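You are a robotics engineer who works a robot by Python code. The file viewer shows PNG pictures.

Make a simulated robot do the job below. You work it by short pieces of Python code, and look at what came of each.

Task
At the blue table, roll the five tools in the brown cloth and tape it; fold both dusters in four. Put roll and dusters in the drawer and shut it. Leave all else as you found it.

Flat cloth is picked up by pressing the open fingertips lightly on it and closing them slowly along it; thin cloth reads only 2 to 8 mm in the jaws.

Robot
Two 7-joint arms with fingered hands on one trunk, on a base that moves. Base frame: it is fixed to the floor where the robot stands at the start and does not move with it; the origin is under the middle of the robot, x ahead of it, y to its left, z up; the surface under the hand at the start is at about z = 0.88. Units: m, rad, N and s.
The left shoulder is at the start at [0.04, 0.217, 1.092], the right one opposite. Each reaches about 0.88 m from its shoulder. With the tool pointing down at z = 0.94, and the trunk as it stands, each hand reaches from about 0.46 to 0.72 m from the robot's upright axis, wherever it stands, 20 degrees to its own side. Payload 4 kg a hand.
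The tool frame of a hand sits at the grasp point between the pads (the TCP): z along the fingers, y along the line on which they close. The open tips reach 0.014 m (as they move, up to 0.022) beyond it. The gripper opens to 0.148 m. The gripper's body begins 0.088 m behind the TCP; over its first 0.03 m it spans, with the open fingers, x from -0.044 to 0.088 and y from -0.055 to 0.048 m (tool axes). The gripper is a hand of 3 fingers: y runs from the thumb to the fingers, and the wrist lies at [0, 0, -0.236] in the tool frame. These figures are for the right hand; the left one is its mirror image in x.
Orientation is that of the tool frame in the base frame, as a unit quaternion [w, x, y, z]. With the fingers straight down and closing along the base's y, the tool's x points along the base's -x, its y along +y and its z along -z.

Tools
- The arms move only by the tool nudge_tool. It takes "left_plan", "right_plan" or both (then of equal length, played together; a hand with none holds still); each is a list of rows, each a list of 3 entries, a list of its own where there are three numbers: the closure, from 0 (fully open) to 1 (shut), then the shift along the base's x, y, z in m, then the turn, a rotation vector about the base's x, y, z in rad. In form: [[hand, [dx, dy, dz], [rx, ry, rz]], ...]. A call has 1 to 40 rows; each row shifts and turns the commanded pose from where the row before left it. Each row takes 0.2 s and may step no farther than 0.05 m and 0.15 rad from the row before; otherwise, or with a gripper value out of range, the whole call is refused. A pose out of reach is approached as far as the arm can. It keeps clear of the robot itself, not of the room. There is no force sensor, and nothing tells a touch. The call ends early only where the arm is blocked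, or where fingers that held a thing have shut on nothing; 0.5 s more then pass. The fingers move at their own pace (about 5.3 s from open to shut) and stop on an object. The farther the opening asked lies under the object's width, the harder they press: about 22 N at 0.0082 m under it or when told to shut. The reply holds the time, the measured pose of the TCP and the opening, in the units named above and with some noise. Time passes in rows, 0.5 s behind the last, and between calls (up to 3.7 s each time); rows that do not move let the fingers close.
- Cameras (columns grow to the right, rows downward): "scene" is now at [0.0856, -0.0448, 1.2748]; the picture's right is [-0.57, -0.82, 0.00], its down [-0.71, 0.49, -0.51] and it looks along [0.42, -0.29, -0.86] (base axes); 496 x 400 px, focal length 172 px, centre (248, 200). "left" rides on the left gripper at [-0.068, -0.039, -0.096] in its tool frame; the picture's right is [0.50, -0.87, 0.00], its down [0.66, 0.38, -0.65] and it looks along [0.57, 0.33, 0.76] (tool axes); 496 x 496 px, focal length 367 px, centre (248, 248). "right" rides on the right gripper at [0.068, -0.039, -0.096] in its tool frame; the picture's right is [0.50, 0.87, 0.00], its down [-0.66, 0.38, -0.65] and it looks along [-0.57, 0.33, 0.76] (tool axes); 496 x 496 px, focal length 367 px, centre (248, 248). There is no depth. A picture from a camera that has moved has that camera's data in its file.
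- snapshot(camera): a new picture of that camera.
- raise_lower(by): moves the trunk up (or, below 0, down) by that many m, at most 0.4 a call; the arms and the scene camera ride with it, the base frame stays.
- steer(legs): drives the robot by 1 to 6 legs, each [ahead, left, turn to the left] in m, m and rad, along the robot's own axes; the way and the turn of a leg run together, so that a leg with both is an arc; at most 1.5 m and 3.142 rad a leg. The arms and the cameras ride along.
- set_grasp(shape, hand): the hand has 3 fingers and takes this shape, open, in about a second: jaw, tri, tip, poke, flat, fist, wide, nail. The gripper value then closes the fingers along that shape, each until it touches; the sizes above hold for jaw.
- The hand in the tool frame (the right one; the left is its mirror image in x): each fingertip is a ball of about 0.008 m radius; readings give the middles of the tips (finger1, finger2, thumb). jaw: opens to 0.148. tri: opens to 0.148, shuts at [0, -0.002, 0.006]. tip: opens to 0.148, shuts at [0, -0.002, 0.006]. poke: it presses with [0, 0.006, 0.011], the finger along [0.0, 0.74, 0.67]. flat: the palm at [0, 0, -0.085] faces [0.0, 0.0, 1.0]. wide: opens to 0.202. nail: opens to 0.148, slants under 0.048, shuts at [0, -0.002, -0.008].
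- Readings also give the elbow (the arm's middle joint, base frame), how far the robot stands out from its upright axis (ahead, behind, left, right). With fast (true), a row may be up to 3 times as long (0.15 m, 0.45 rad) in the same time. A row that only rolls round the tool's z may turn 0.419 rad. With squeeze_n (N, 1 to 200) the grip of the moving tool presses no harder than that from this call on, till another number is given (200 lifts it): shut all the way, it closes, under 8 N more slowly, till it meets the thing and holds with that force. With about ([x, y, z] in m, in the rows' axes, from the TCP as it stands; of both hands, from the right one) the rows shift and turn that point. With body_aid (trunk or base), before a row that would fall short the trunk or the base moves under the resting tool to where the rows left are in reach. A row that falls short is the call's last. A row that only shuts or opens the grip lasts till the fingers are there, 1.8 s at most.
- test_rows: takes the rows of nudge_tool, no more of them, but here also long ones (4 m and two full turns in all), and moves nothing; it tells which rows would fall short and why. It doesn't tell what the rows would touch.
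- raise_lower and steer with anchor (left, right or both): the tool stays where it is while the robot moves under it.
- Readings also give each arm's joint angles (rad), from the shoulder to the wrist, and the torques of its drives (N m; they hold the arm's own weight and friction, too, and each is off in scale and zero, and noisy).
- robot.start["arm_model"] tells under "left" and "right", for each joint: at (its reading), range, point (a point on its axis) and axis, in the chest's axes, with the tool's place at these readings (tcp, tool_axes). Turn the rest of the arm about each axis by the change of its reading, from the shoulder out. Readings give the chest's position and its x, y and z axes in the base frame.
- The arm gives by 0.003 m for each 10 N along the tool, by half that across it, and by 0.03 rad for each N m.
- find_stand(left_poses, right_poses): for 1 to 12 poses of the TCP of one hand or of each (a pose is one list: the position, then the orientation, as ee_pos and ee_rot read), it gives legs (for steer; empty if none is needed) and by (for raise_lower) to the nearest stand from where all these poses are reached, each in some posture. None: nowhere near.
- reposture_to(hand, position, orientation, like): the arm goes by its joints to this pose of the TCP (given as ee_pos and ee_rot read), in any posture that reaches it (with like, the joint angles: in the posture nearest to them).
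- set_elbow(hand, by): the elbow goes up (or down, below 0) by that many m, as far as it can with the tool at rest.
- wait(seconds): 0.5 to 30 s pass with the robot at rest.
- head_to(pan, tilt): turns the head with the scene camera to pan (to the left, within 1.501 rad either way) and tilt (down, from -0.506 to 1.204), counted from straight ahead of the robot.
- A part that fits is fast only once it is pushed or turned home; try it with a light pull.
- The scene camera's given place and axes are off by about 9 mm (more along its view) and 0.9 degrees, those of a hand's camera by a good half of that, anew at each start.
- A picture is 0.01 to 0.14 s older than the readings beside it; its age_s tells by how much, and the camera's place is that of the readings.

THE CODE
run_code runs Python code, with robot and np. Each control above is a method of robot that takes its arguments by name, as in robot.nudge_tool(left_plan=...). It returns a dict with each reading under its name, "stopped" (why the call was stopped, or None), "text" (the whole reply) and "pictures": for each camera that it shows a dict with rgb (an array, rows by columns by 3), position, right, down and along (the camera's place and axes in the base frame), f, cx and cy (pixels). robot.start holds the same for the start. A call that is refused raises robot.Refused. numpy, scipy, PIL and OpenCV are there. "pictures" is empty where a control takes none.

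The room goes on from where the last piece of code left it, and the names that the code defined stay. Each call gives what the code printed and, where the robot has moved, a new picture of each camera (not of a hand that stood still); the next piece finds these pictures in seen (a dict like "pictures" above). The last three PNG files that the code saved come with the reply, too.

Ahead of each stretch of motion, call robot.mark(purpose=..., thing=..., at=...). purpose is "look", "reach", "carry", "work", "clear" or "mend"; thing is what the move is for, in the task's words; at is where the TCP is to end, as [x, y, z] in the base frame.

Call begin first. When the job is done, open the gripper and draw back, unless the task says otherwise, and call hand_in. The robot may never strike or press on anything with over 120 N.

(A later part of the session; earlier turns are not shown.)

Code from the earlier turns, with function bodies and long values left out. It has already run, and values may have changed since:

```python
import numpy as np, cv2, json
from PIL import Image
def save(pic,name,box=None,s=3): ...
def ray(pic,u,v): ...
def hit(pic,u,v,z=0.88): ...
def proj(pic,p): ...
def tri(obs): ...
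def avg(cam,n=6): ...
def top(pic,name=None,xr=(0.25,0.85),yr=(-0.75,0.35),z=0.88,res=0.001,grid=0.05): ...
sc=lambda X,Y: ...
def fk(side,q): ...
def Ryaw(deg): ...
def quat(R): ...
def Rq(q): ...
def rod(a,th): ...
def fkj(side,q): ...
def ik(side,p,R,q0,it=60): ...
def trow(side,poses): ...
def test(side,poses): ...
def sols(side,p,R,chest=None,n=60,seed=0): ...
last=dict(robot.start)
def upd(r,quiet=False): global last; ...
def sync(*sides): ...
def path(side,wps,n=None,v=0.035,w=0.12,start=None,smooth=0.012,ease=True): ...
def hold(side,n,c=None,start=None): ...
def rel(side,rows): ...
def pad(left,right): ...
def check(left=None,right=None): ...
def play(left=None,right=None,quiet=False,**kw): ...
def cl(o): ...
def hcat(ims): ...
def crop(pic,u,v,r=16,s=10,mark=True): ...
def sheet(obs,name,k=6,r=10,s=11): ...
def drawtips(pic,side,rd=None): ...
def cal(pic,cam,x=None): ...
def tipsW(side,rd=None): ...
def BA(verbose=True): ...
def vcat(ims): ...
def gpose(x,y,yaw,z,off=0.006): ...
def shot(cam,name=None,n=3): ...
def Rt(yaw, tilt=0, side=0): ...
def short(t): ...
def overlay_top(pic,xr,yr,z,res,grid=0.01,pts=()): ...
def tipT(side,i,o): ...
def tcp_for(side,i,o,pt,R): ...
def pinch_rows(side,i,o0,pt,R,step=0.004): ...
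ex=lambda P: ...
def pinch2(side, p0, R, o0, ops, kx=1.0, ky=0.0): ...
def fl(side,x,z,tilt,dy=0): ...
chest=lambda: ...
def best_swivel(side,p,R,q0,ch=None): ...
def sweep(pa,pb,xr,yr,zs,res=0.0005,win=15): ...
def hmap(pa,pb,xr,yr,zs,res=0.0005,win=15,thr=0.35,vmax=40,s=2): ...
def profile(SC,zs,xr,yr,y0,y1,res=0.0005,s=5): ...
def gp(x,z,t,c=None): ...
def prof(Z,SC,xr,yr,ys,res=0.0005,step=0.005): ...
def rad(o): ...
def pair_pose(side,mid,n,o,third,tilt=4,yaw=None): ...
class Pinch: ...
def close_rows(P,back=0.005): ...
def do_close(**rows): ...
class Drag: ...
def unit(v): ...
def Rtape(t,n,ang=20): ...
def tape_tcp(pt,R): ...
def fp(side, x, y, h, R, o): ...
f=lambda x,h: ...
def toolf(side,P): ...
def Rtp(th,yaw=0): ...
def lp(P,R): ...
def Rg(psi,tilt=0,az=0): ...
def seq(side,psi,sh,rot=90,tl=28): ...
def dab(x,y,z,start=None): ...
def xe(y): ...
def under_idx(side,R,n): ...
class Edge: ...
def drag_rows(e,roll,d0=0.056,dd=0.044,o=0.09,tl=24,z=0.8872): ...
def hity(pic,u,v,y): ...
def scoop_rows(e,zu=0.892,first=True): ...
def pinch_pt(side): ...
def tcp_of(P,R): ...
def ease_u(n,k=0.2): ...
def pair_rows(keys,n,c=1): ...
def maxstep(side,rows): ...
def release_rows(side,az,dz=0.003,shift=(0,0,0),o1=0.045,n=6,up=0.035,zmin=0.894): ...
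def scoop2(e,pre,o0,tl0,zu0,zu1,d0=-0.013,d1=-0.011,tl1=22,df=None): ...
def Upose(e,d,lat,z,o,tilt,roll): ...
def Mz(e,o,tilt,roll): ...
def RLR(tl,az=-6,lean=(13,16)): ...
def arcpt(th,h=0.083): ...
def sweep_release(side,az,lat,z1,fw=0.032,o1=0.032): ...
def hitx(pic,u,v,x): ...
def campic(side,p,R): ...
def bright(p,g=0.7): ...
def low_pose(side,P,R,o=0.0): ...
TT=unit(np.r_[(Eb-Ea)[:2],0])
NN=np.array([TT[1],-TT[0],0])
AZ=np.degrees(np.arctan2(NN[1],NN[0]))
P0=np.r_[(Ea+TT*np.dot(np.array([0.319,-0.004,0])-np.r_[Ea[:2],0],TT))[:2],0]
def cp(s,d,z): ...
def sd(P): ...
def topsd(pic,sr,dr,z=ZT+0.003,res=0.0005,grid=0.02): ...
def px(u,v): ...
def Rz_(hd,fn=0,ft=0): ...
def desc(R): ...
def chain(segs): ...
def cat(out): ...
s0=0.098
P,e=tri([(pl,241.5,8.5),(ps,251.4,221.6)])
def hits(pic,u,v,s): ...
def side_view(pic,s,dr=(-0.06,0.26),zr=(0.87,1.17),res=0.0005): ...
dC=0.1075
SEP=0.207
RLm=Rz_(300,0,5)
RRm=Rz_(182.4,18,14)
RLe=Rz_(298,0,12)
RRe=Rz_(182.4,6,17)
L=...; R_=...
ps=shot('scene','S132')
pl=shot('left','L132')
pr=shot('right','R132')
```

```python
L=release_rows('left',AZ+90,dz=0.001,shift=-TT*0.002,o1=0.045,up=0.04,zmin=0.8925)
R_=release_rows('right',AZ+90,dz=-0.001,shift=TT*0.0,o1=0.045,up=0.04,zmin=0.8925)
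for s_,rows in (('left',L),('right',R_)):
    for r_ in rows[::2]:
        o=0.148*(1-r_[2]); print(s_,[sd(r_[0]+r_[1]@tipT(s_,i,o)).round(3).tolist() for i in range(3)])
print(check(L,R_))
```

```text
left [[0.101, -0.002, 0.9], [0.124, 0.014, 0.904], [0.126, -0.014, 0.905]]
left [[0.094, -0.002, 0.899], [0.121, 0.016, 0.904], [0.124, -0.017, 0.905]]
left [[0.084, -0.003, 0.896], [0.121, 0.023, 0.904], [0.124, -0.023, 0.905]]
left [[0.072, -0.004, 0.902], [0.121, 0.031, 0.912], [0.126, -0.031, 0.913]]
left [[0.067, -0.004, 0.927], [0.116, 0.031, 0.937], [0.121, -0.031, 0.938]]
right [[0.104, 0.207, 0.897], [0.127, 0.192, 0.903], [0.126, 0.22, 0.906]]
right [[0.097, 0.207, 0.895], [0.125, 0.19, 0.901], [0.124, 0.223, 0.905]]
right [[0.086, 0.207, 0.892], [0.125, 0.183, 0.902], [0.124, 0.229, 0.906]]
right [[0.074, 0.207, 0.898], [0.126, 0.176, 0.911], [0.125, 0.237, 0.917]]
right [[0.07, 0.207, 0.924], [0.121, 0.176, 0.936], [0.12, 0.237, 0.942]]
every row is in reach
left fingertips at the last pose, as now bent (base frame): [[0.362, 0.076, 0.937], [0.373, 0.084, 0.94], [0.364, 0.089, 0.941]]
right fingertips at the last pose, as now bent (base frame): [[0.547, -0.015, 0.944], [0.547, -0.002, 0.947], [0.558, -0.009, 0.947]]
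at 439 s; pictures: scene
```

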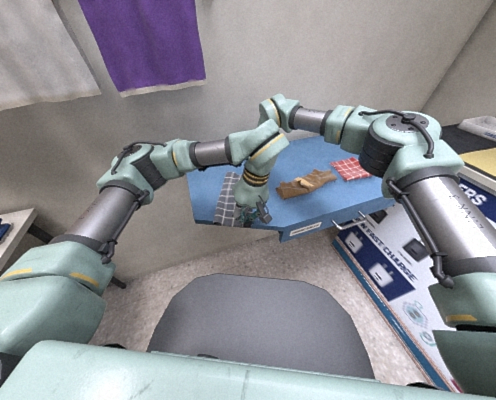

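```python
robot.mark(purpose='clear',thing='grey duster',at=R_[-1][0].tolist())
play(L,R_)
ps=shot('scene','S133'); pl=shot('left','L133'); pr=shot('right','R133')
save(hcat([bright(pl),bright(pr)]),'b.png',s=2)
Image.fromarray(hcat([topsd(q,(0.03,0.29),(-0.05,0.27)) for q in (ps,pl,pr)])).save('c.png')
```

```text
t=441.8 stopped: None | base [-0.0226, 0.2424, -0.468] chest [-0.0159, 0.2389, 1.0986]
  left [0.3655 0.0828 0.947 ] err mm [-0.1 -0.1 -0.5] rot [ 0.1 -0.1  0.2] open 0.0536 q [ 1.58  0.18 -1.32  1.83 -2.66  2.74  3.01]
     tips [[0.3487, 0.0544, 0.9337], [0.4019, 0.083, 0.9446], [0.349, 0.115, 0.9451]] tau [21.63, -0.65, 4.39, -1.58, 0.17, 0.11, -0.06]
  right [ 0.5486 -0.0099  0.9487] err mm [-1.5  1.9  1.6] rot [-0.2 -0.1  0.2] open 0.0547 q [ 1.8   0.13 -1.77  1.07 -1.62  1.47 -0.04]
     tips [[0.5344, -0.0388, 0.9328], [0.5311, 0.0214, 0.9452], [0.5839, -0.0084, 0.9514]] tau [21.87, 0.63, 6.68, -2.47, 0.28, -0.07, -0.03]
at 442 s; pictures: scene, right, left, b.png, c.png
```

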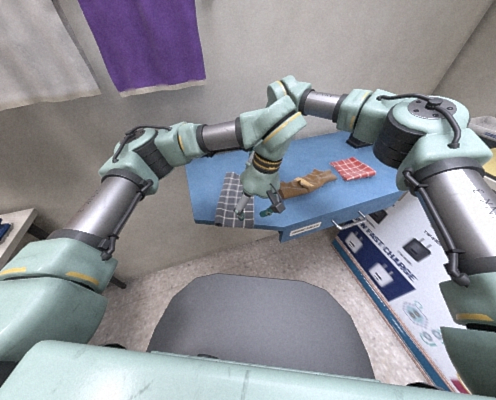

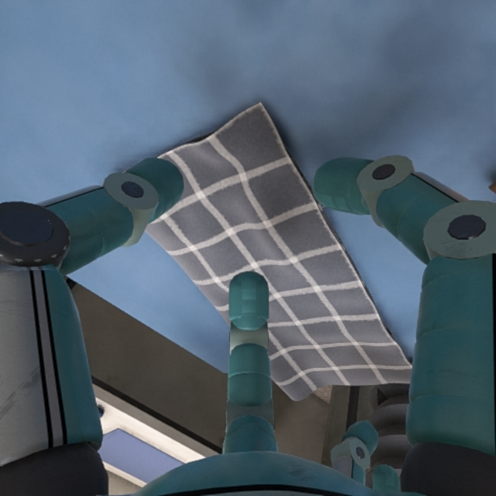

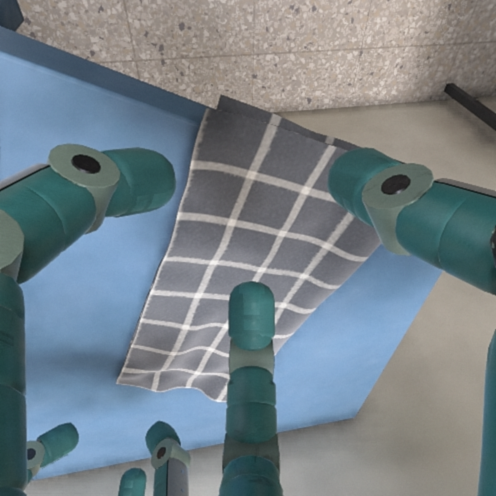

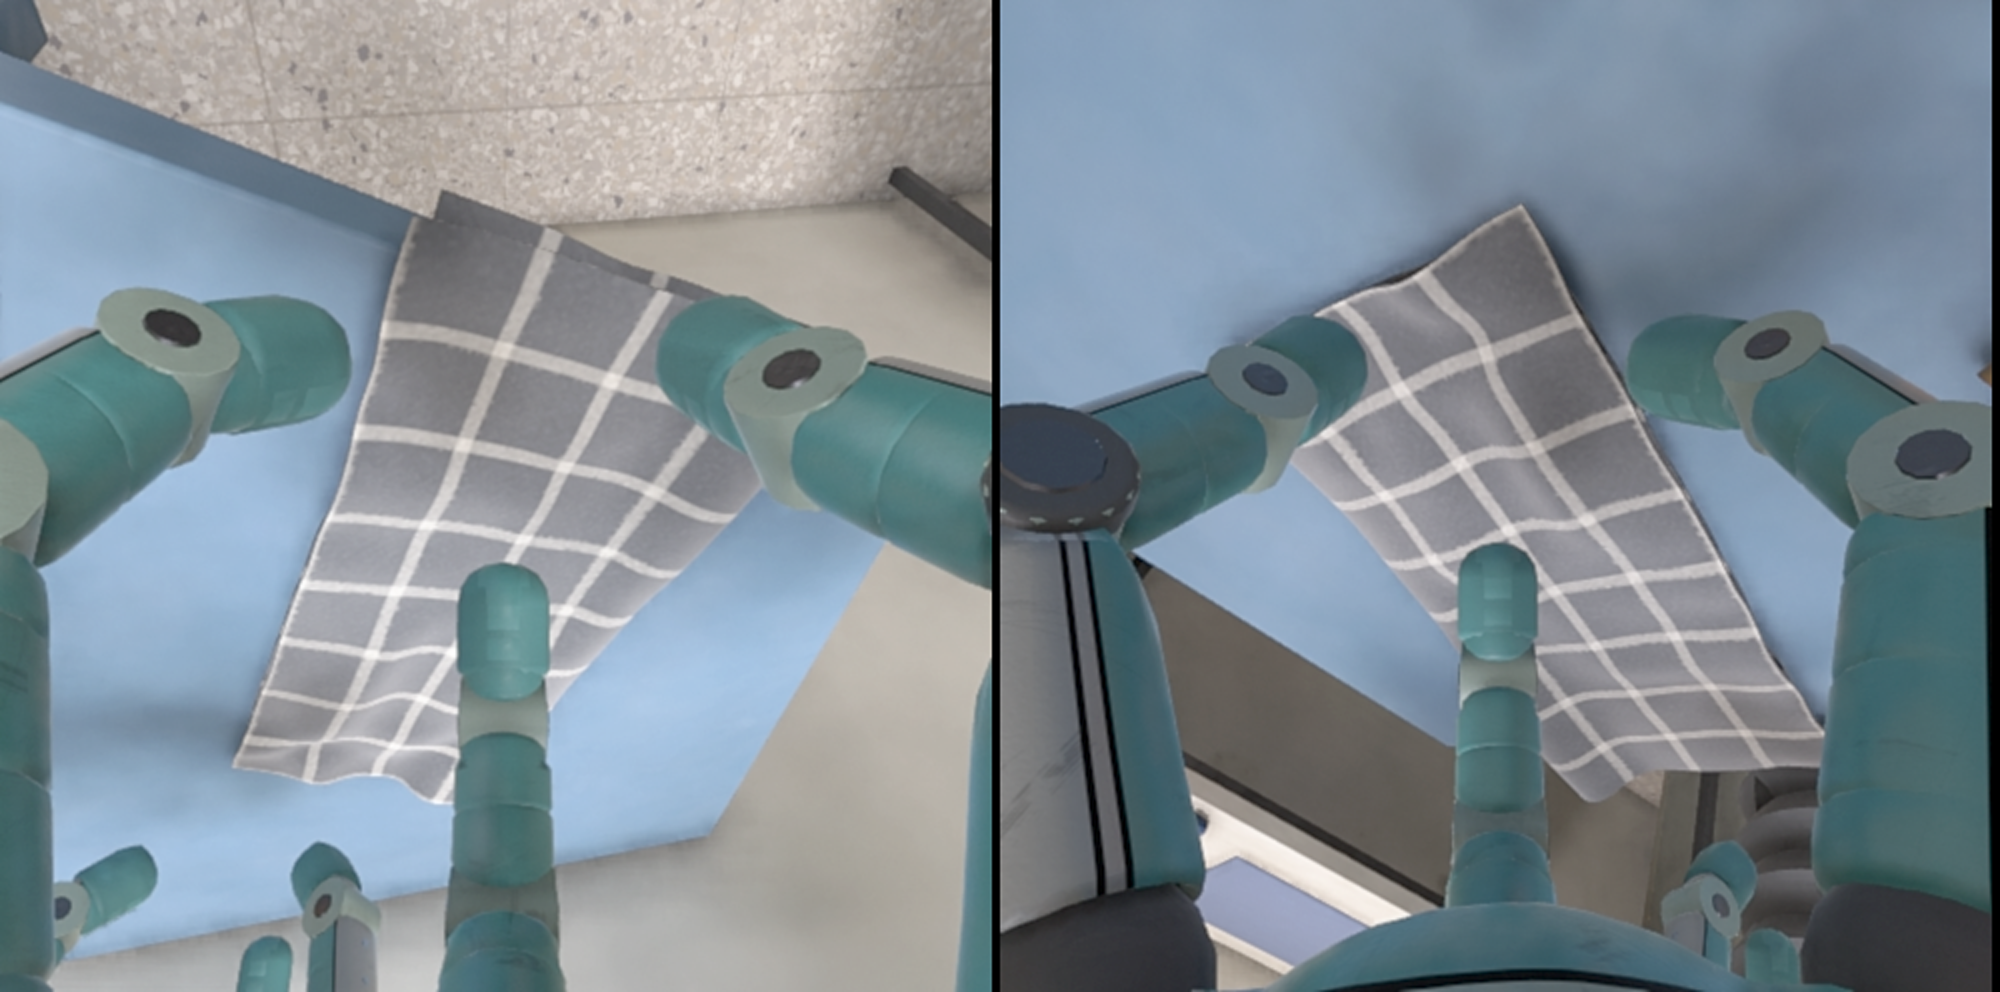

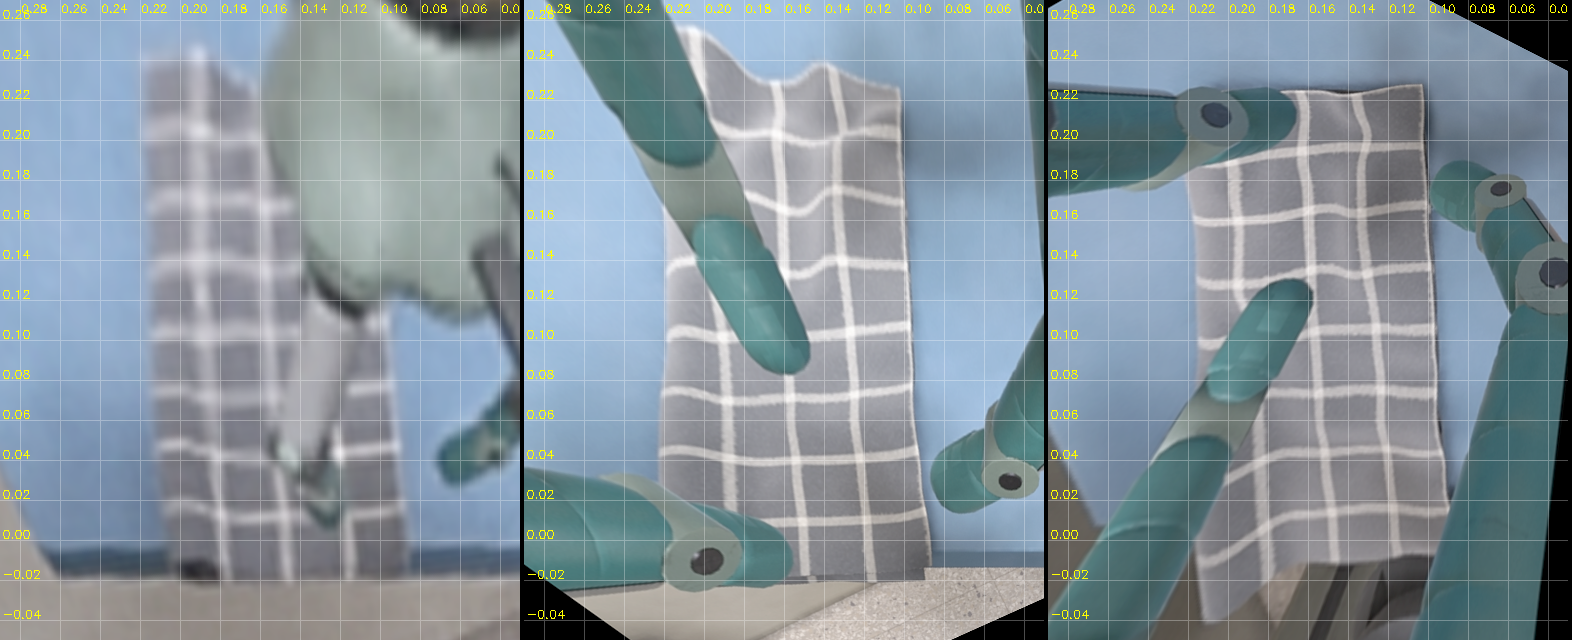

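```python
EL=Edge('left',150+AZ,AZ,cp(0.188,0,0)); ER=Edge('right',30+AZ,AZ,cp(0.116,0,0))
a1=Upose(EL,-0.040,0,0.915,0.07,20,0); a2=Upose(EL,-0.036,0,0.868,0.075,27,0); a3=Upose(EL,-0.030,0,0.8645,0.075,28,0); a4=Upose(EL,-0.0135,0,0.8645,0.075,28,0)
L=path('left',[a1],n=16,smooth=0)
L=path('left',[a1,a2,a3,a4],n=28,smooth=0.005)
L=[(p_,R__,cl(0.075)) for p_,R__,c_ in L]
b0=(tcp_of(cp(0.03,0.12,0.985),Rz_(140,10,18)),Rz_(140,10,18),cl(0.07))
b1=Upose(ER,-0.045,-0.075,0.915,0.07,22,18)
R_=path('right',[b0,b1],n=28,smooth=0.02)
print(maxstep('left',L),maxstep('right',R_))
for k in range(0,28,3):
    print(k,[sd(L[k][0]+L[k][1]@tipT('left',i,0.075)).round(3).tolist() for i in range(3)],'|',[sd(R_[k][0]+R_[k][1]@tipT('right',i,0.07)).round(3).tolist() for i in range(3)], np.linalg.norm((L[k][0]-0.11*L[k][1][:,2])-(R_[k][0]-0.11*R_[k][1][:,2])).round(3))
print(check(L,R_))
```

```text
(np.float64(0.018), np.float64(0.077)) (np.float64(0.012), np.float64(0.072))
0 [[0.056, -0.005, 0.932], [0.119, 0.04, 0.946], [0.126, -0.039, 0.947]] | [[0.06, 0.206, 0.929], [0.123, 0.169, 0.944], [0.121, 0.243, 0.952]] 0.196
3 [[0.063, -0.009, 0.931], [0.121, 0.042, 0.945], [0.135, -0.036, 0.946]] | [[0.051, 0.191, 0.934], [0.116, 0.159, 0.951], [0.108, 0.233, 0.957]] 0.188
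6 [[0.078, -0.018, 0.928], [0.124, 0.044, 0.945], [0.155, -0.029, 0.944]] | [[0.033, 0.159, 0.946], [0.103, 0.141, 0.966], [0.08, 0.212, 0.968]] 0.178
9 [[0.097, -0.026, 0.926], [0.128, 0.044, 0.944], [0.174, -0.02, 0.942]] | [[0.016, 0.125, 0.958], [0.087, 0.123, 0.981], [0.05, 0.188, 0.979]] 0.178
12 [[0.117, -0.033, 0.923], [0.131, 0.042, 0.942], [0.19, -0.01, 0.941]] | [[0.003, 0.091, 0.968], [0.072, 0.105, 0.993], [0.022, 0.16, 0.987]] 0.186
15 [[0.139, -0.038, 0.92], [0.135, 0.038, 0.941], [0.205, 0.001, 0.94]] | [[0.009, 0.055, 0.957], [0.072, 0.084, 0.985], [0.013, 0.128, 0.975]] 0.182
18 [[0.162, -0.041, 0.917], [0.141, 0.031, 0.94], [0.217, 0.011, 0.938]] | [[0.019, 0.021, 0.942], [0.073, 0.062, 0.974], [0.007, 0.092, 0.959]] 0.182
21 [[0.185, -0.042, 0.914], [0.148, 0.023, 0.938], [0.226, 0.021, 0.937]] | [[0.03, -0.012, 0.929], [0.072, 0.039, 0.962], [0.002, 0.055, 0.944]] 0.19
24 [[0.188, -0.031, 0.866], [0.149, 0.029, 0.898], [0.227, 0.029, 0.898]] | [[0.038, -0.037, 0.918], [0.07, 0.021, 0.953], [-0.001, 0.025, 0.931]] 0.192
27 [[0.188, -0.014, 0.864], [0.149, 0.047, 0.896], [0.227, 0.047, 0.896]] | [[0.041, -0.045, 0.915], [0.069, 0.015, 0.95], [-0.002, 0.015, 0.926]] 0.192
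every row is in reach
left fingertips at the last pose, as now bent (base frame): [[0.404, 0.164, 0.869], [0.432, 0.116, 0.894], [0.459, 0.17, 0.894]]
right fingertips at the last pose, as now bent (base frame): [[0.305, 0.05, 0.92], [0.359, 0.048, 0.948], [0.331, -0.004, 0.929]]
at 442 s; pictures: scene
```

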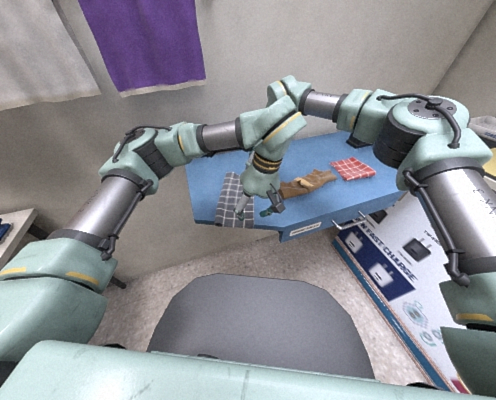

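```python
L=path('left',[a1,a2],n=26,smooth=0.008)
L+=path('left',[a3,a4],n=6,smooth=0.002,start=L[-1])
L=[(p_,R__,cl(0.075)) for p_,R__,c_ in L]
R_=path('right',[b0,b1],n=30,smooth=0.02)
print(maxstep('left',L),check(L,R_))
robot.mark(purpose='reach',thing='grey duster',at=L[-1][0].tolist())
play(L,R_)
ps=shot('scene','S134'); pl=shot('left','L134'); pr=shot('right','R134')
save(hcat([bright(pl),bright(pr)]),'b.png',s=2)
save(bright(ps),'a.png',box=(180,150,310,250),s=8)
print([sd(t) for t in tipsW('left')])
```

```text
(np.float64(0.015), np.float64(0.079)) every row is in reach
left fingertips at the last pose, as now bent (base frame): [[0.405, 0.163, 0.869], [0.433, 0.115, 0.894], [0.46, 0.169, 0.894]]
right fingertips at the last pose, as now bent (base frame): [[0.305, 0.05, 0.919], [0.359, 0.048, 0.948], [0.332, -0.004, 0.928]]
t=448.5 stopped: None | base [-0.0226, 0.2424, -0.468] chest [-0.0167, 0.2396, 1.098]
  left [0.43   0.1512 0.8907] err mm [ 0.6  0.8 -0.5] rot [0.  0.4 0.1] open 0.0738 q [ 1.6   0.61 -1.6   2.39 -2.7   2.01  2.13]
     tips [[0.3982, 0.1692, 0.865], [0.4331, 0.1061, 0.8956], [0.4681, 0.1751, 0.8958]] tau [19.14, -0.5, 4.19, -0.83, -0.43, -0.03, -0.01]
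  right [0.3287 0.0311 0.9374] err mm [-1.8  2.4  1.8] rot [-0.1 -0.1  0.2] open 0.0702 q [ 1.83  0.51 -1.67  2.4  -2.32  1.52  2.64]
     tips [[0.2982, 0.054, 0.9168], [0.3641, 0.052, 0.9513], [0.3317, -0.0111, 0.929]] tau [15.62, -0.71, 6.73, -1.64, -0.34, -0.22, -0.03]
[array([ 0.1902, -0.0125,  0.865 ]), array([0.1505, 0.0477, 0.8956]), array([0.2278, 0.0467, 0.8958])]
at 448 s; pictures: scene, right, left, b.png, a.png
```

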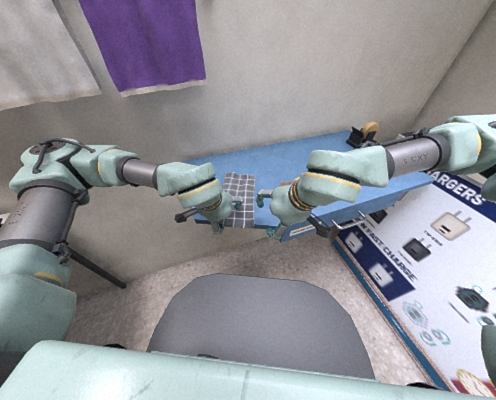

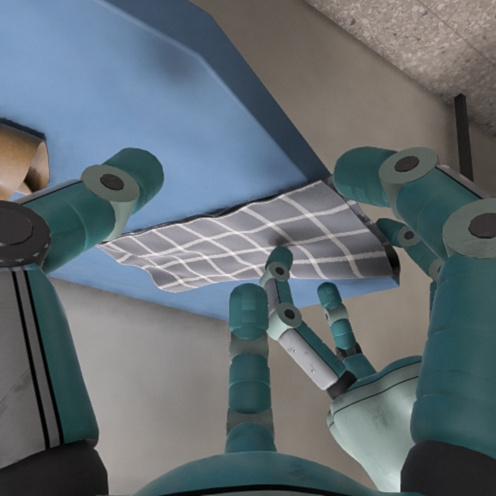

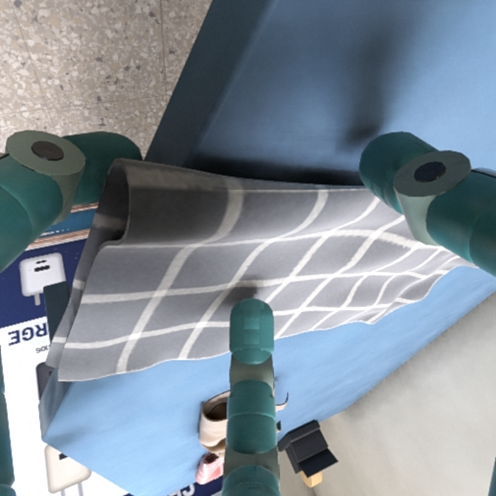

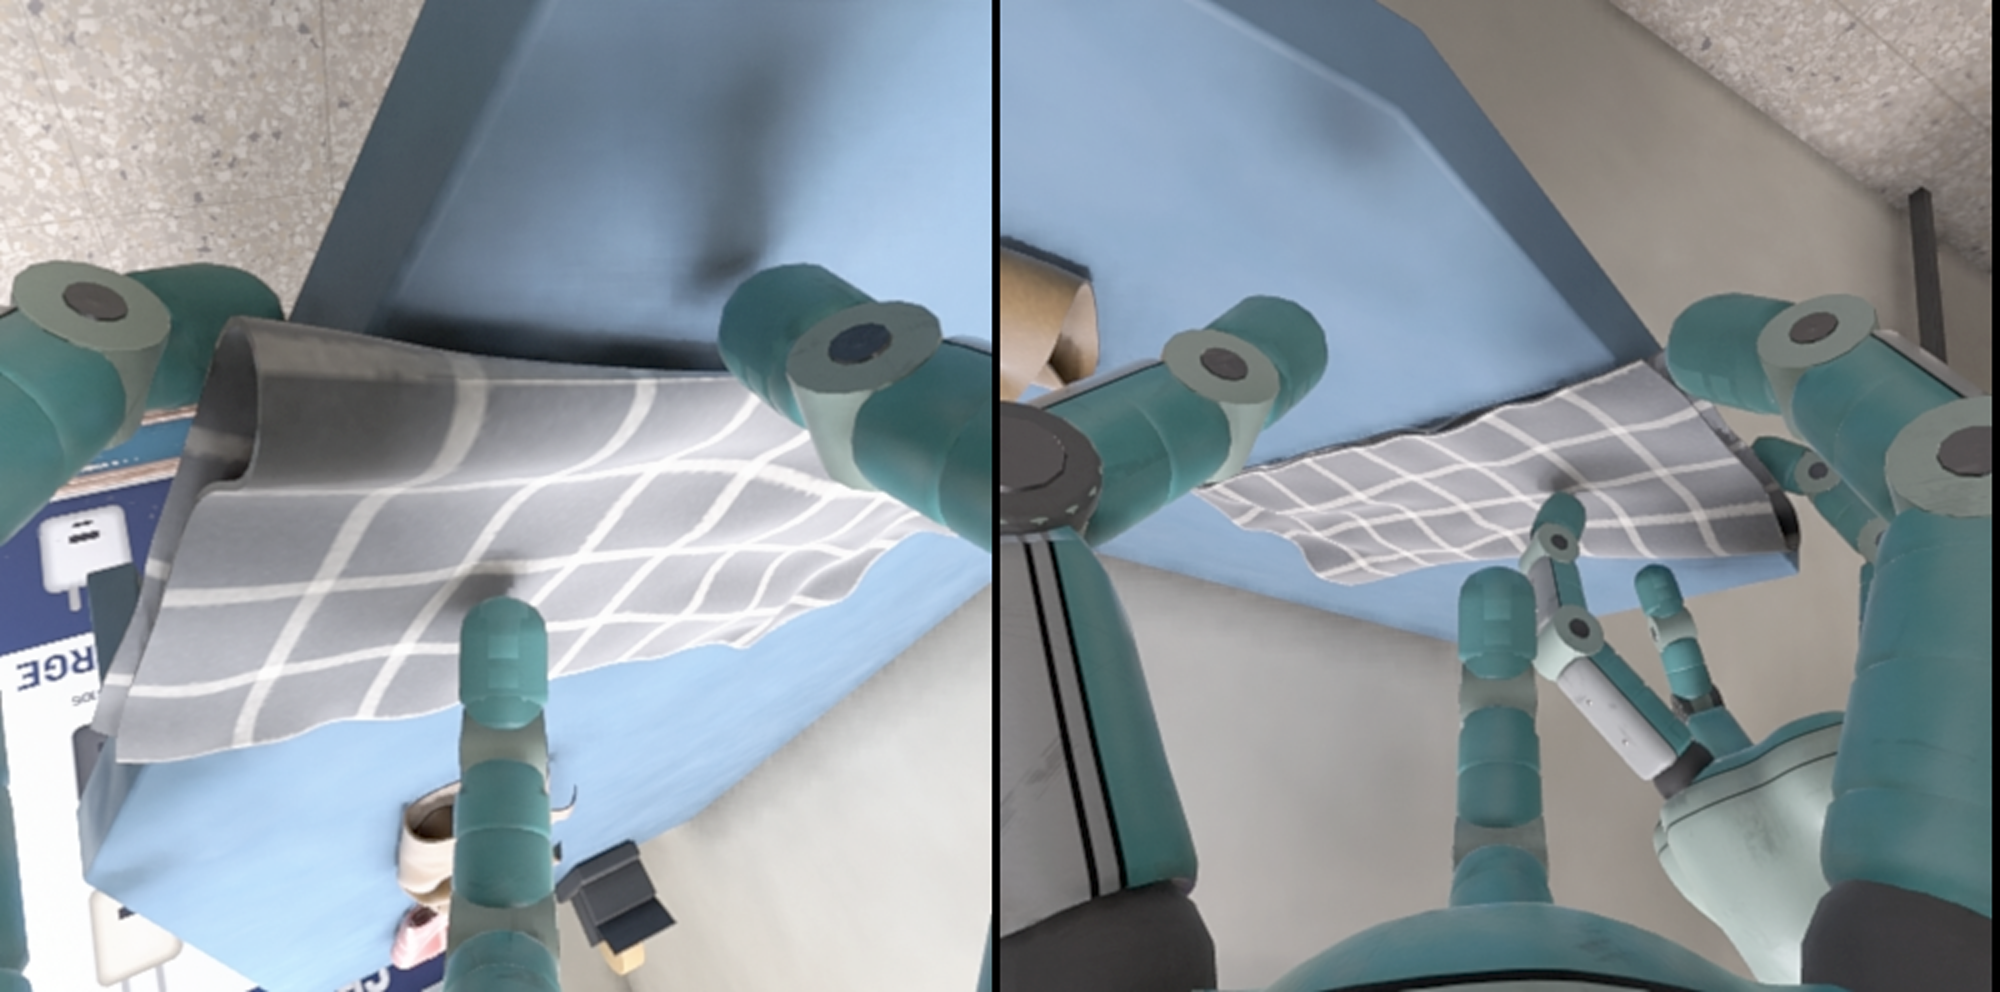

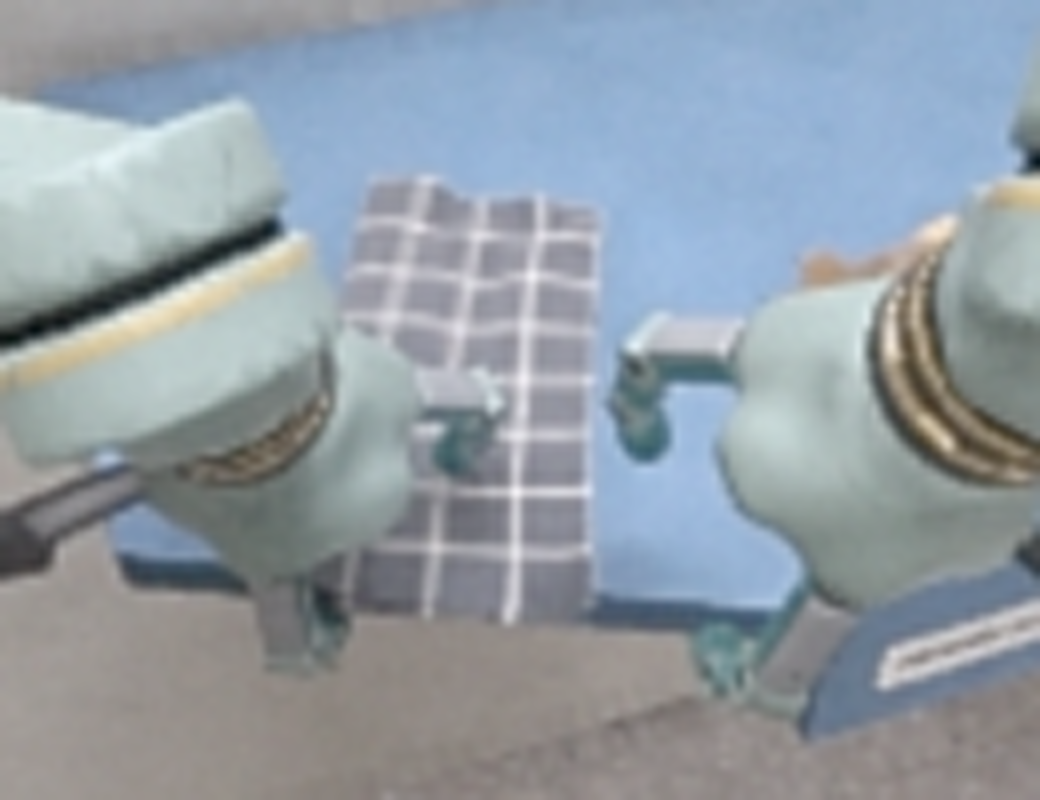

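```python
ks=[(-0.0135,0.868,0.070,28.5),(-0.0135,0.8715,0.065,29),(-0.0135,0.875,0.060,29.5),(-0.0135,0.878,0.055,30),(-0.013,0.881,0.050,30),(-0.0122,0.884,0.045,30),(-0.0105,0.8868,0.040,29.5),(-0.0075,0.889,0.036,29)]
L=[Upose(EL,d_,0,z_,o_,t_,0) for d_,z_,o_,t_ in ks]
for r_ in L: print(EL.tips(r_).tolist())
print(check(L,None))
robot.mark(purpose='reach',thing='grey duster',at=L[-1][0].tolist())
play(L,None)
pl=shot('left','L135'); pr=shot('right','R135')
Image.fromarray(hcat([cv2.resize(bright(pl)[100:420,20:400],None,fx=3,fy=3,interpolation=cv2.INTER_CUBIC),cv2.resize(bright(pr)[150:330,260:460],None,fx=5,fy=5,interpolation=cv2.INTER_CUBIC)])).save('b.png')
print([sd(t) for t in tipsW('left')])
```

```text
[[-0.0135, 0.868], [0.0432, 0.8988], [0.0432, 0.8988]]
[[-0.0135, 0.8715], [0.0396, 0.901], [0.0396, 0.901]]
[[-0.0135, 0.875], [0.0361, 0.9031], [0.0361, 0.9031]]
[[-0.0135, 0.878], [0.0326, 0.9046], [0.0326, 0.9046]]
[[-0.013, 0.881], [0.0299, 0.9057], [0.0299, 0.9057]]
[[-0.0122, 0.884], [0.0274, 0.9069], [0.0274, 0.9069]]
[[-0.0105, 0.8868], [0.0261, 0.9075], [0.0261, 0.9075]]
[[-0.0075, 0.889], [0.0266, 0.9079], [0.0266, 0.9079]]
every row is in reach
left fingertips at the last pose, as now bent (base frame): [[0.388, 0.173, 0.88], [0.422, 0.111, 0.913], [0.458, 0.18, 0.912]]
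t=450.6 stopped: None | base [-0.0226, 0.2424, -0.468] chest [-0.0168, 0.2396, 1.098]
  left [0.4192 0.1563 0.9075] err mm [-0.   0.5  0.6] rot [-0.   0.1  0.1] open 0.0374 q [ 1.64  0.61 -1.58  2.44 -2.7   2.06  2.16]
     tips [[0.4045, 0.1636, 0.8945], [0.4209, 0.1362, 0.9099], [0.439, 0.1686, 0.9099]] tau [18.78, -0.02, 3.67, -1.68, -0.48, -0.14, -0.12]
  right [0.3287 0.0311 0.9375] err mm [-1.8  2.4  1.9] rot [-0.1 -0.1  0.2] open 0.0702 q [ 1.84  0.51 -1.67  2.4  -2.32  1.52  2.64]
     tips [[0.2982, 0.054, 0.9169], [0.3641, 0.052, 0.9514], [0.3317, -0.0111, 0.9291]] tau [15.25, -0.15, 6.86, -1.38, -0.43, -0.15, 0.01]
[array([ 0.1881, -0.0043,  0.8945]), array([0.1715, 0.0229, 0.9099]), array([0.2085, 0.0239, 0.9099])]
at 451 s; pictures: scene, left
```

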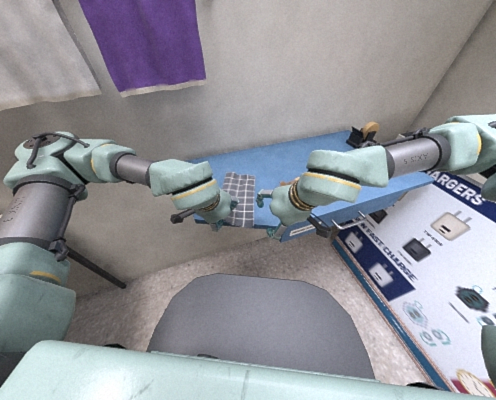

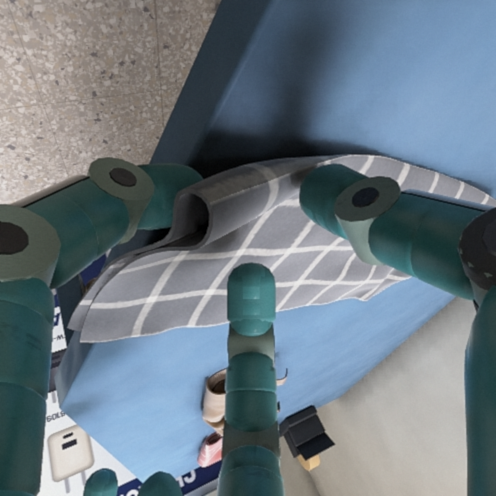

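View /tmp/b.png

```text
The path /tmp/b.png does not exist. Please provide a valid path.
```

```python
import os; print(os.getcwd())
pl=shot('left','L135'); pr=shot('right','R135')
save(bright(pl),'a1.png',box=(60,110,400,380),s=3)
save(bright(pr),'a2.png',box=(260,150,460,330),s=5)
print(last['left_fingertips'],last['left_opening'])
```

```text
/workdir/runs/start0
[[-0.0177, 0.0106, 0.0034], [0.0177, 0.0094, 0.0031], [0.0, -0.0231, 0.0036]] 0.0374
at 451 s; pictures: a1.png, a2.png
```

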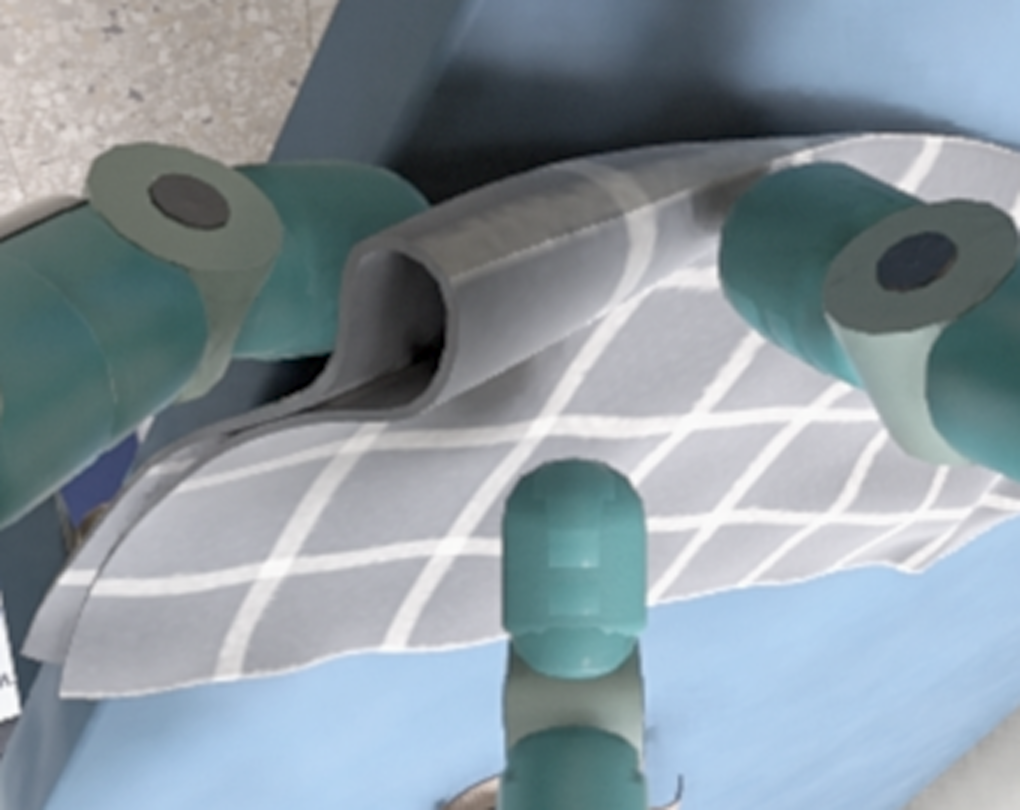

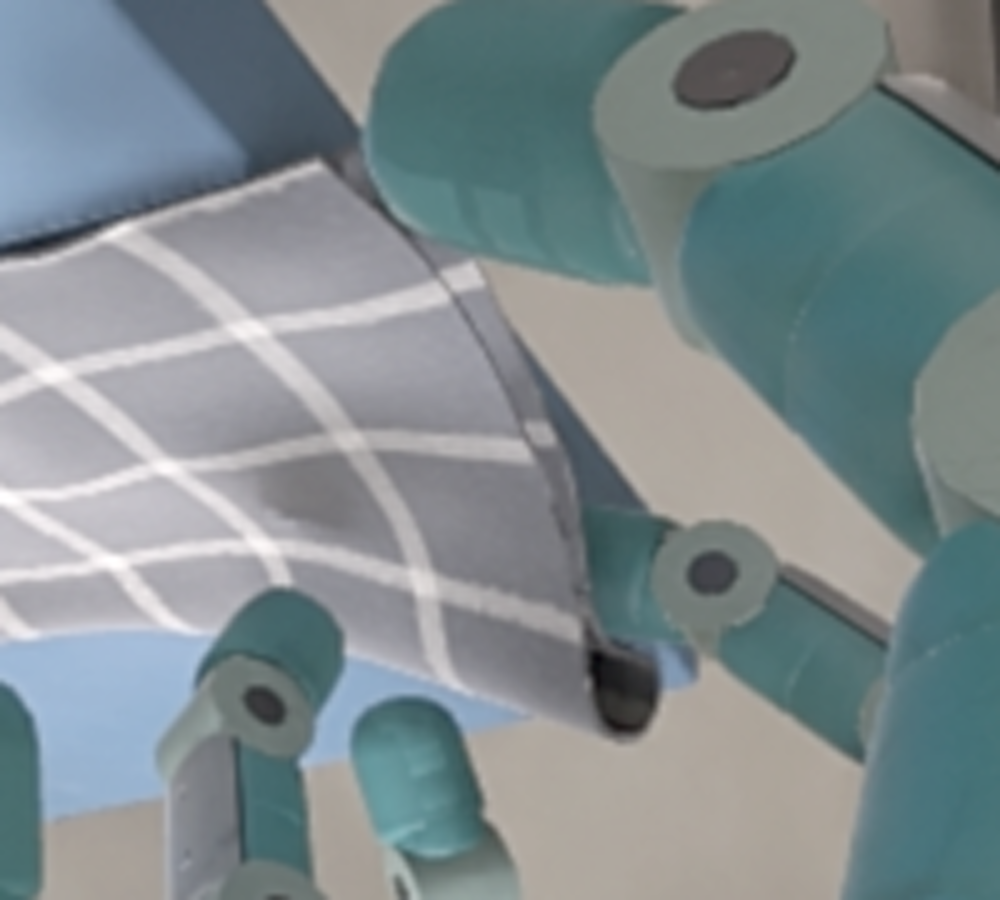

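```python
ks=[(-0.003,0.8915,0.028,28),(-0.001,0.892,0.022,26.5),(0.0005,0.8925,0.016,25)]
L=[Upose(EL,d_,0,z_,o_,t_,0) for d_,z_,o_,t_ in ks]
p_,R__,_=Upose(EL,0.0025,0,0.8935,0.004,24,0)
L+=[(p_,R__,1)]*4
for r_ in L: print(EL.tips(r_).tolist())
print(check(L,None))
robot.mark(purpose='reach',thing='grey duster',at=L[-1][0].tolist())
play(L,None,squeeze_n=15)
pl=shot('left','L136'); pr=shot('right','R136'); ps=shot('scene','S136')
save(bright(pl),'a1.png',box=(60,110,400,380),s=3)
save(bright(pr),'a2.png',box=(260,150,460,330),s=5)
print([sd(t) for t in tipsW('left')])
```

```text
[[-0.003, 0.8915], [0.0261, 0.907], [0.0261, 0.907]]
[[-0.001, 0.892], [0.0245, 0.9047], [0.0245, 0.9047]]
[[0.0005, 0.8925], [0.0223, 0.9026], [0.0223, 0.9026]]
[[0.0043, 0.8943], [0.0153, 0.8992], [0.0153, 0.8992]]
[[0.0043, 0.8943], [0.0153, 0.8992], [0.0153, 0.8992]]
[[0.0043, 0.8943], [0.0153, 0.8992], [0.0153, 0.8992]]
[[0.0043, 0.8943], [0.0153, 0.8992], [0.0153, 0.8992]]
every row is in reach
left fingertips at the last pose, as now bent (base frame): [[0.399, 0.167, 0.888], [0.418, 0.131, 0.904], [0.44, 0.171, 0.903]]
t=452.8 stopped: None | base [-0.0226, 0.2424, -0.468] chest [-0.0168, 0.2396, 1.098]
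  left [0.4171 0.1578 0.9033] err mm [0.7 0.6 0.3] rot [-0.  0.  0.] open 0.0 q [ 1.62  0.61 -1.54  2.39 -2.6   2.04  2.11]
     tips [[0.409, 0.1609, 0.8908], [0.4213, 0.1491, 0.8974], [0.4245, 0.159, 0.8977]] tau [18.52, -0.26, 4.19, -1.55, -0.43, -0.09, 0.1]
  right [0.3287 0.0311 0.9375] err mm [-1.8  2.4  1.9] rot [-0.1 -0.1  0.2] open 0.0702 q [ 1.84  0.51 -1.67  2.4  -2.32  1.52  2.64]
     tips [[0.2982, 0.054, 0.9169], [0.3641, 0.052, 0.9514], [0.3317, -0.0111, 0.9291]] tau [15.19, -0.07, 6.7, -1.53, -0.4, -0.15, 0.01]
[array([0.1879, 0.0009, 0.8908]), array([0.1831, 0.0173, 0.8974]), array([0.1934, 0.0155, 0.8977])]
at 453 s; pictures: scene, left, a1.png, a2.png
```

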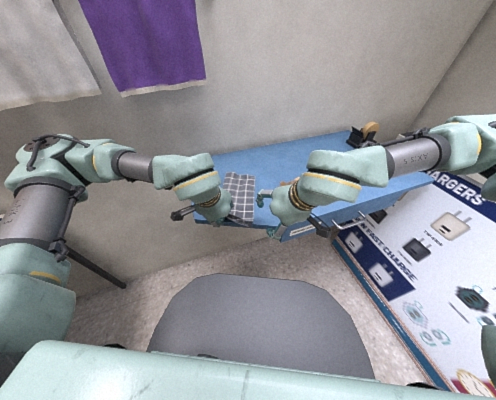

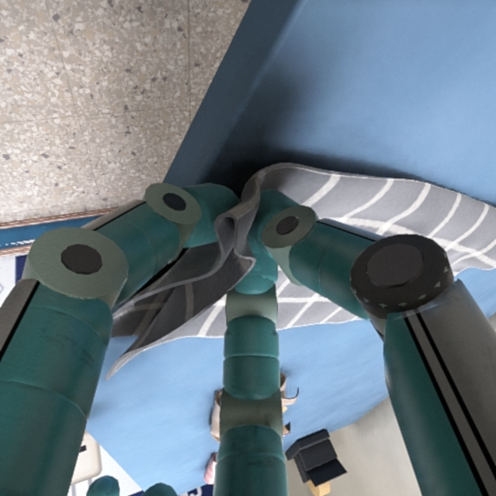

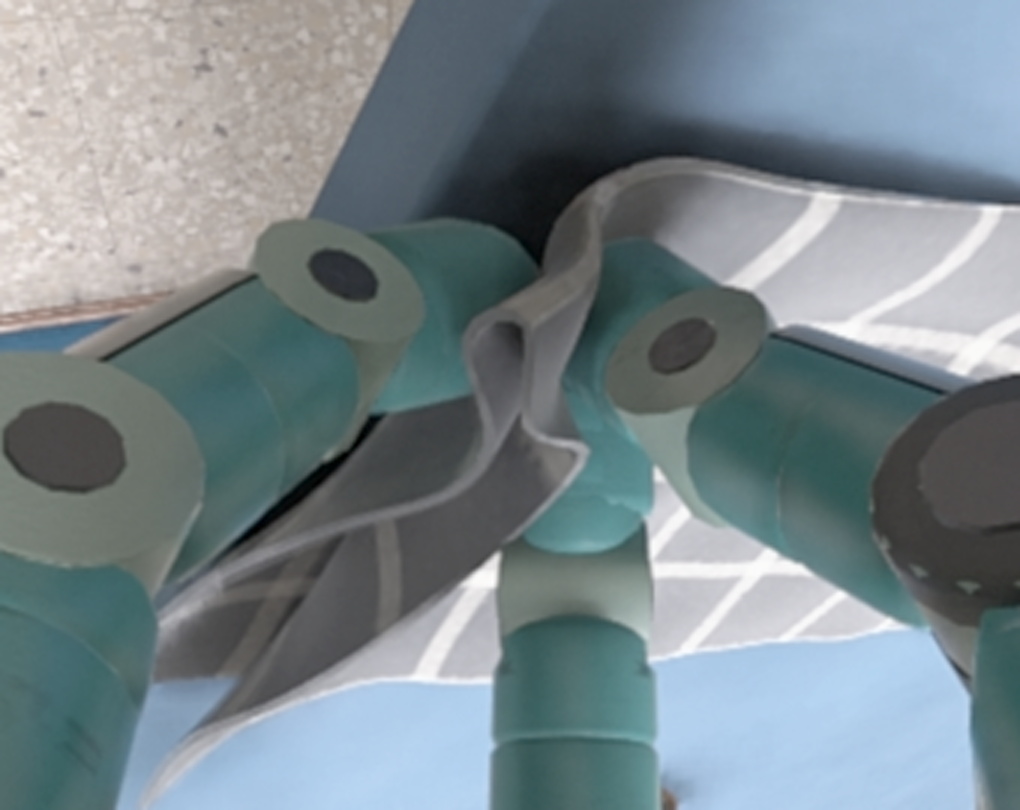

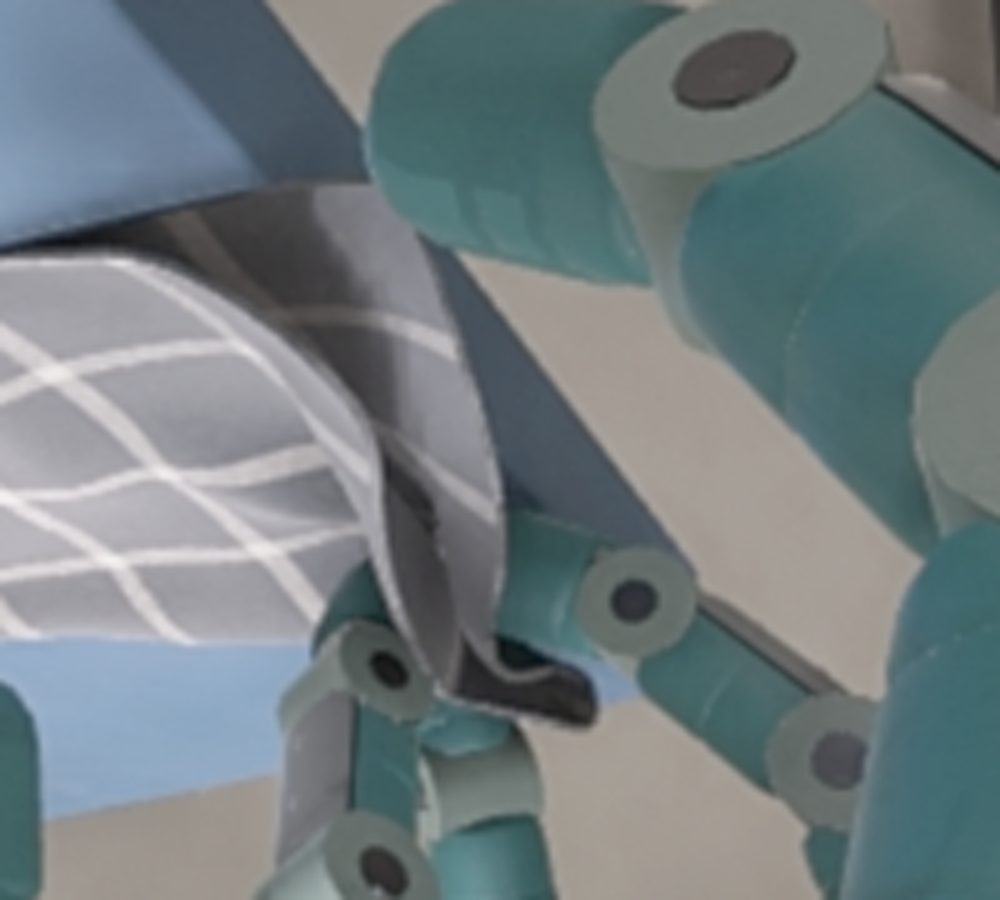

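```python
P,e=tri([(pl,108.3,376.7),(pr,336,238)]); print('top corner',sd(P),e,proj(ps,P))
print('bottom',sd(hit(pr,335,187,0.880)),sd(hit(pr,351,220,0.882)),sd(hit(pr,359,253,0.888)))
print('side hem',[sd(hit(pr,u,v,0.884)) for u,v in ((260,201),(282,201))])
save(bright(ps),'a.png',box=(190,160,290,250),s=10)
Image.fromarray(hcat([topsd(q,(0.03,0.29),(-0.05,0.27)) for q in (ps,pr)])).save('c.png')
```

```text
top corner [ 0.1059 -0.0122  0.9067] [[0.7, 0.4], [0.5, -0.4]] [247.0771 221.1303]
bottom [ 0.0984 -0.0127  0.88  ] [ 0.1326 -0.0088  0.882 ] [ 0.1686 -0.0012  0.888 ]
side hem [array([0.091 , 0.0305, 0.884 ]), array([0.0955, 0.0181, 0.884 ])]
at 453 s; pictures: a.png, c.png
```

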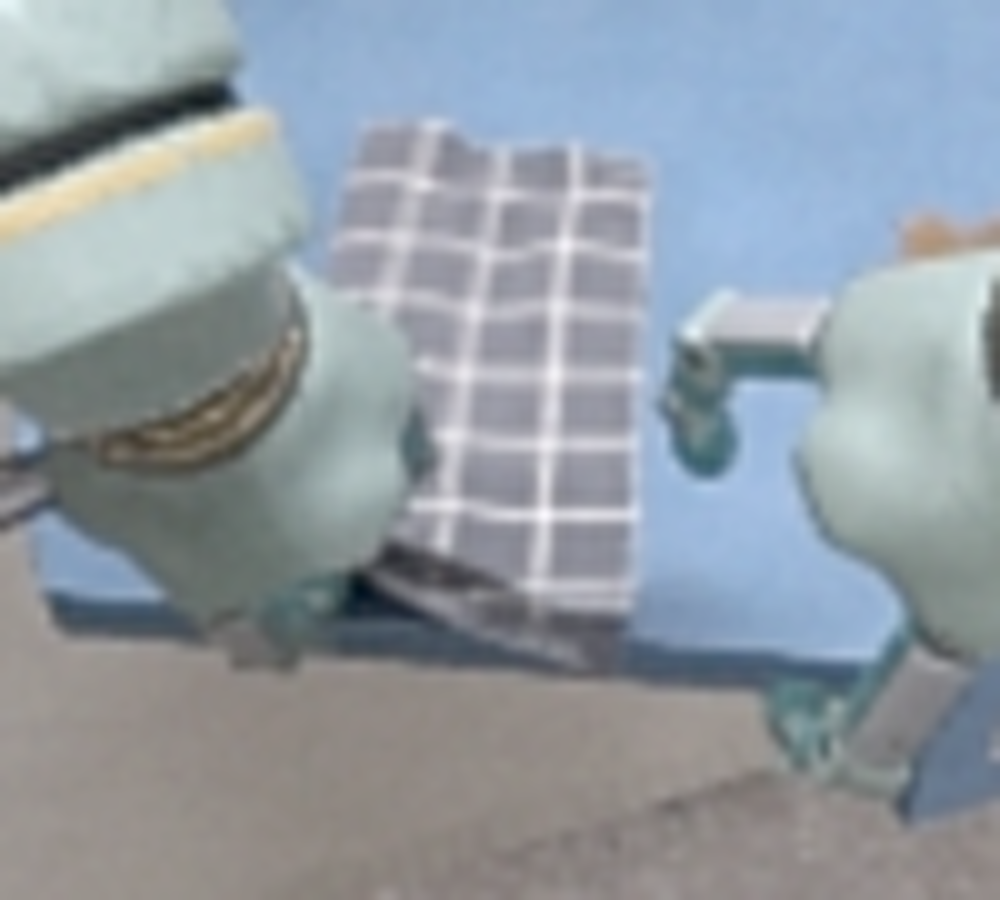

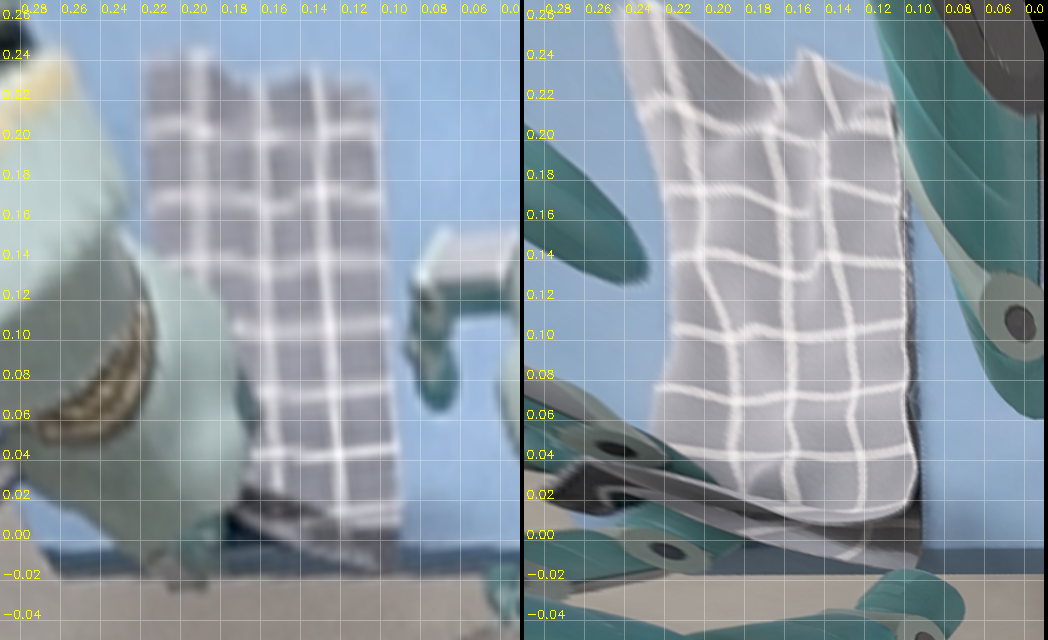

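```python
cam=campic('left',np.zeros(3),np.eye(3))
def joint(uv,dirn,w=0.009):
    dirn=np.array(dirn,float); nrm=np.cross([0,0,1],dirn); o,d=ray(cam,*uv)
    if np.dot(o,nrm)<0: nrm=-nrm
    P=o+d*(w-np.dot(o,nrm))/np.dot(d,nrm); return np.round([np.dot(P,dirn),P[2]],4)
f1=[-0.866,0.5,0]; th=[0,-1,0]
print('closed f1',joint((80,258),f1,0.011),joint((174,201),f1),'th',joint((389,268),th,0.011),joint((287,225),th))
print('o.027 f1',joint((8,238),f1,0.011),joint((122,176),f1),'th',joint((365,197),th))
print('o.074 f1',joint((47,150),f1),'th',joint((430,172),th))
print('o.054 f1',joint((86,164),f1),'th',joint((396,185),th))
```

```text
closed f1 [ 0.0434 -0.0446] [ 0.0289 -0.0117] th [ 0.0378 -0.0442] [ 0.0173 -0.0148]
o.027 f1 [ 0.0554 -0.0459] [ 0.0436 -0.0111] th [ 0.039  -0.0173]
o.074 f1 [ 0.0612 -0.0142] th [ 0.0546 -0.0185]
o.054 f1 [ 0.0524 -0.0128] th [ 0.0467 -0.0179]
at 453 s; pictures: none, as the robot has not moved
```

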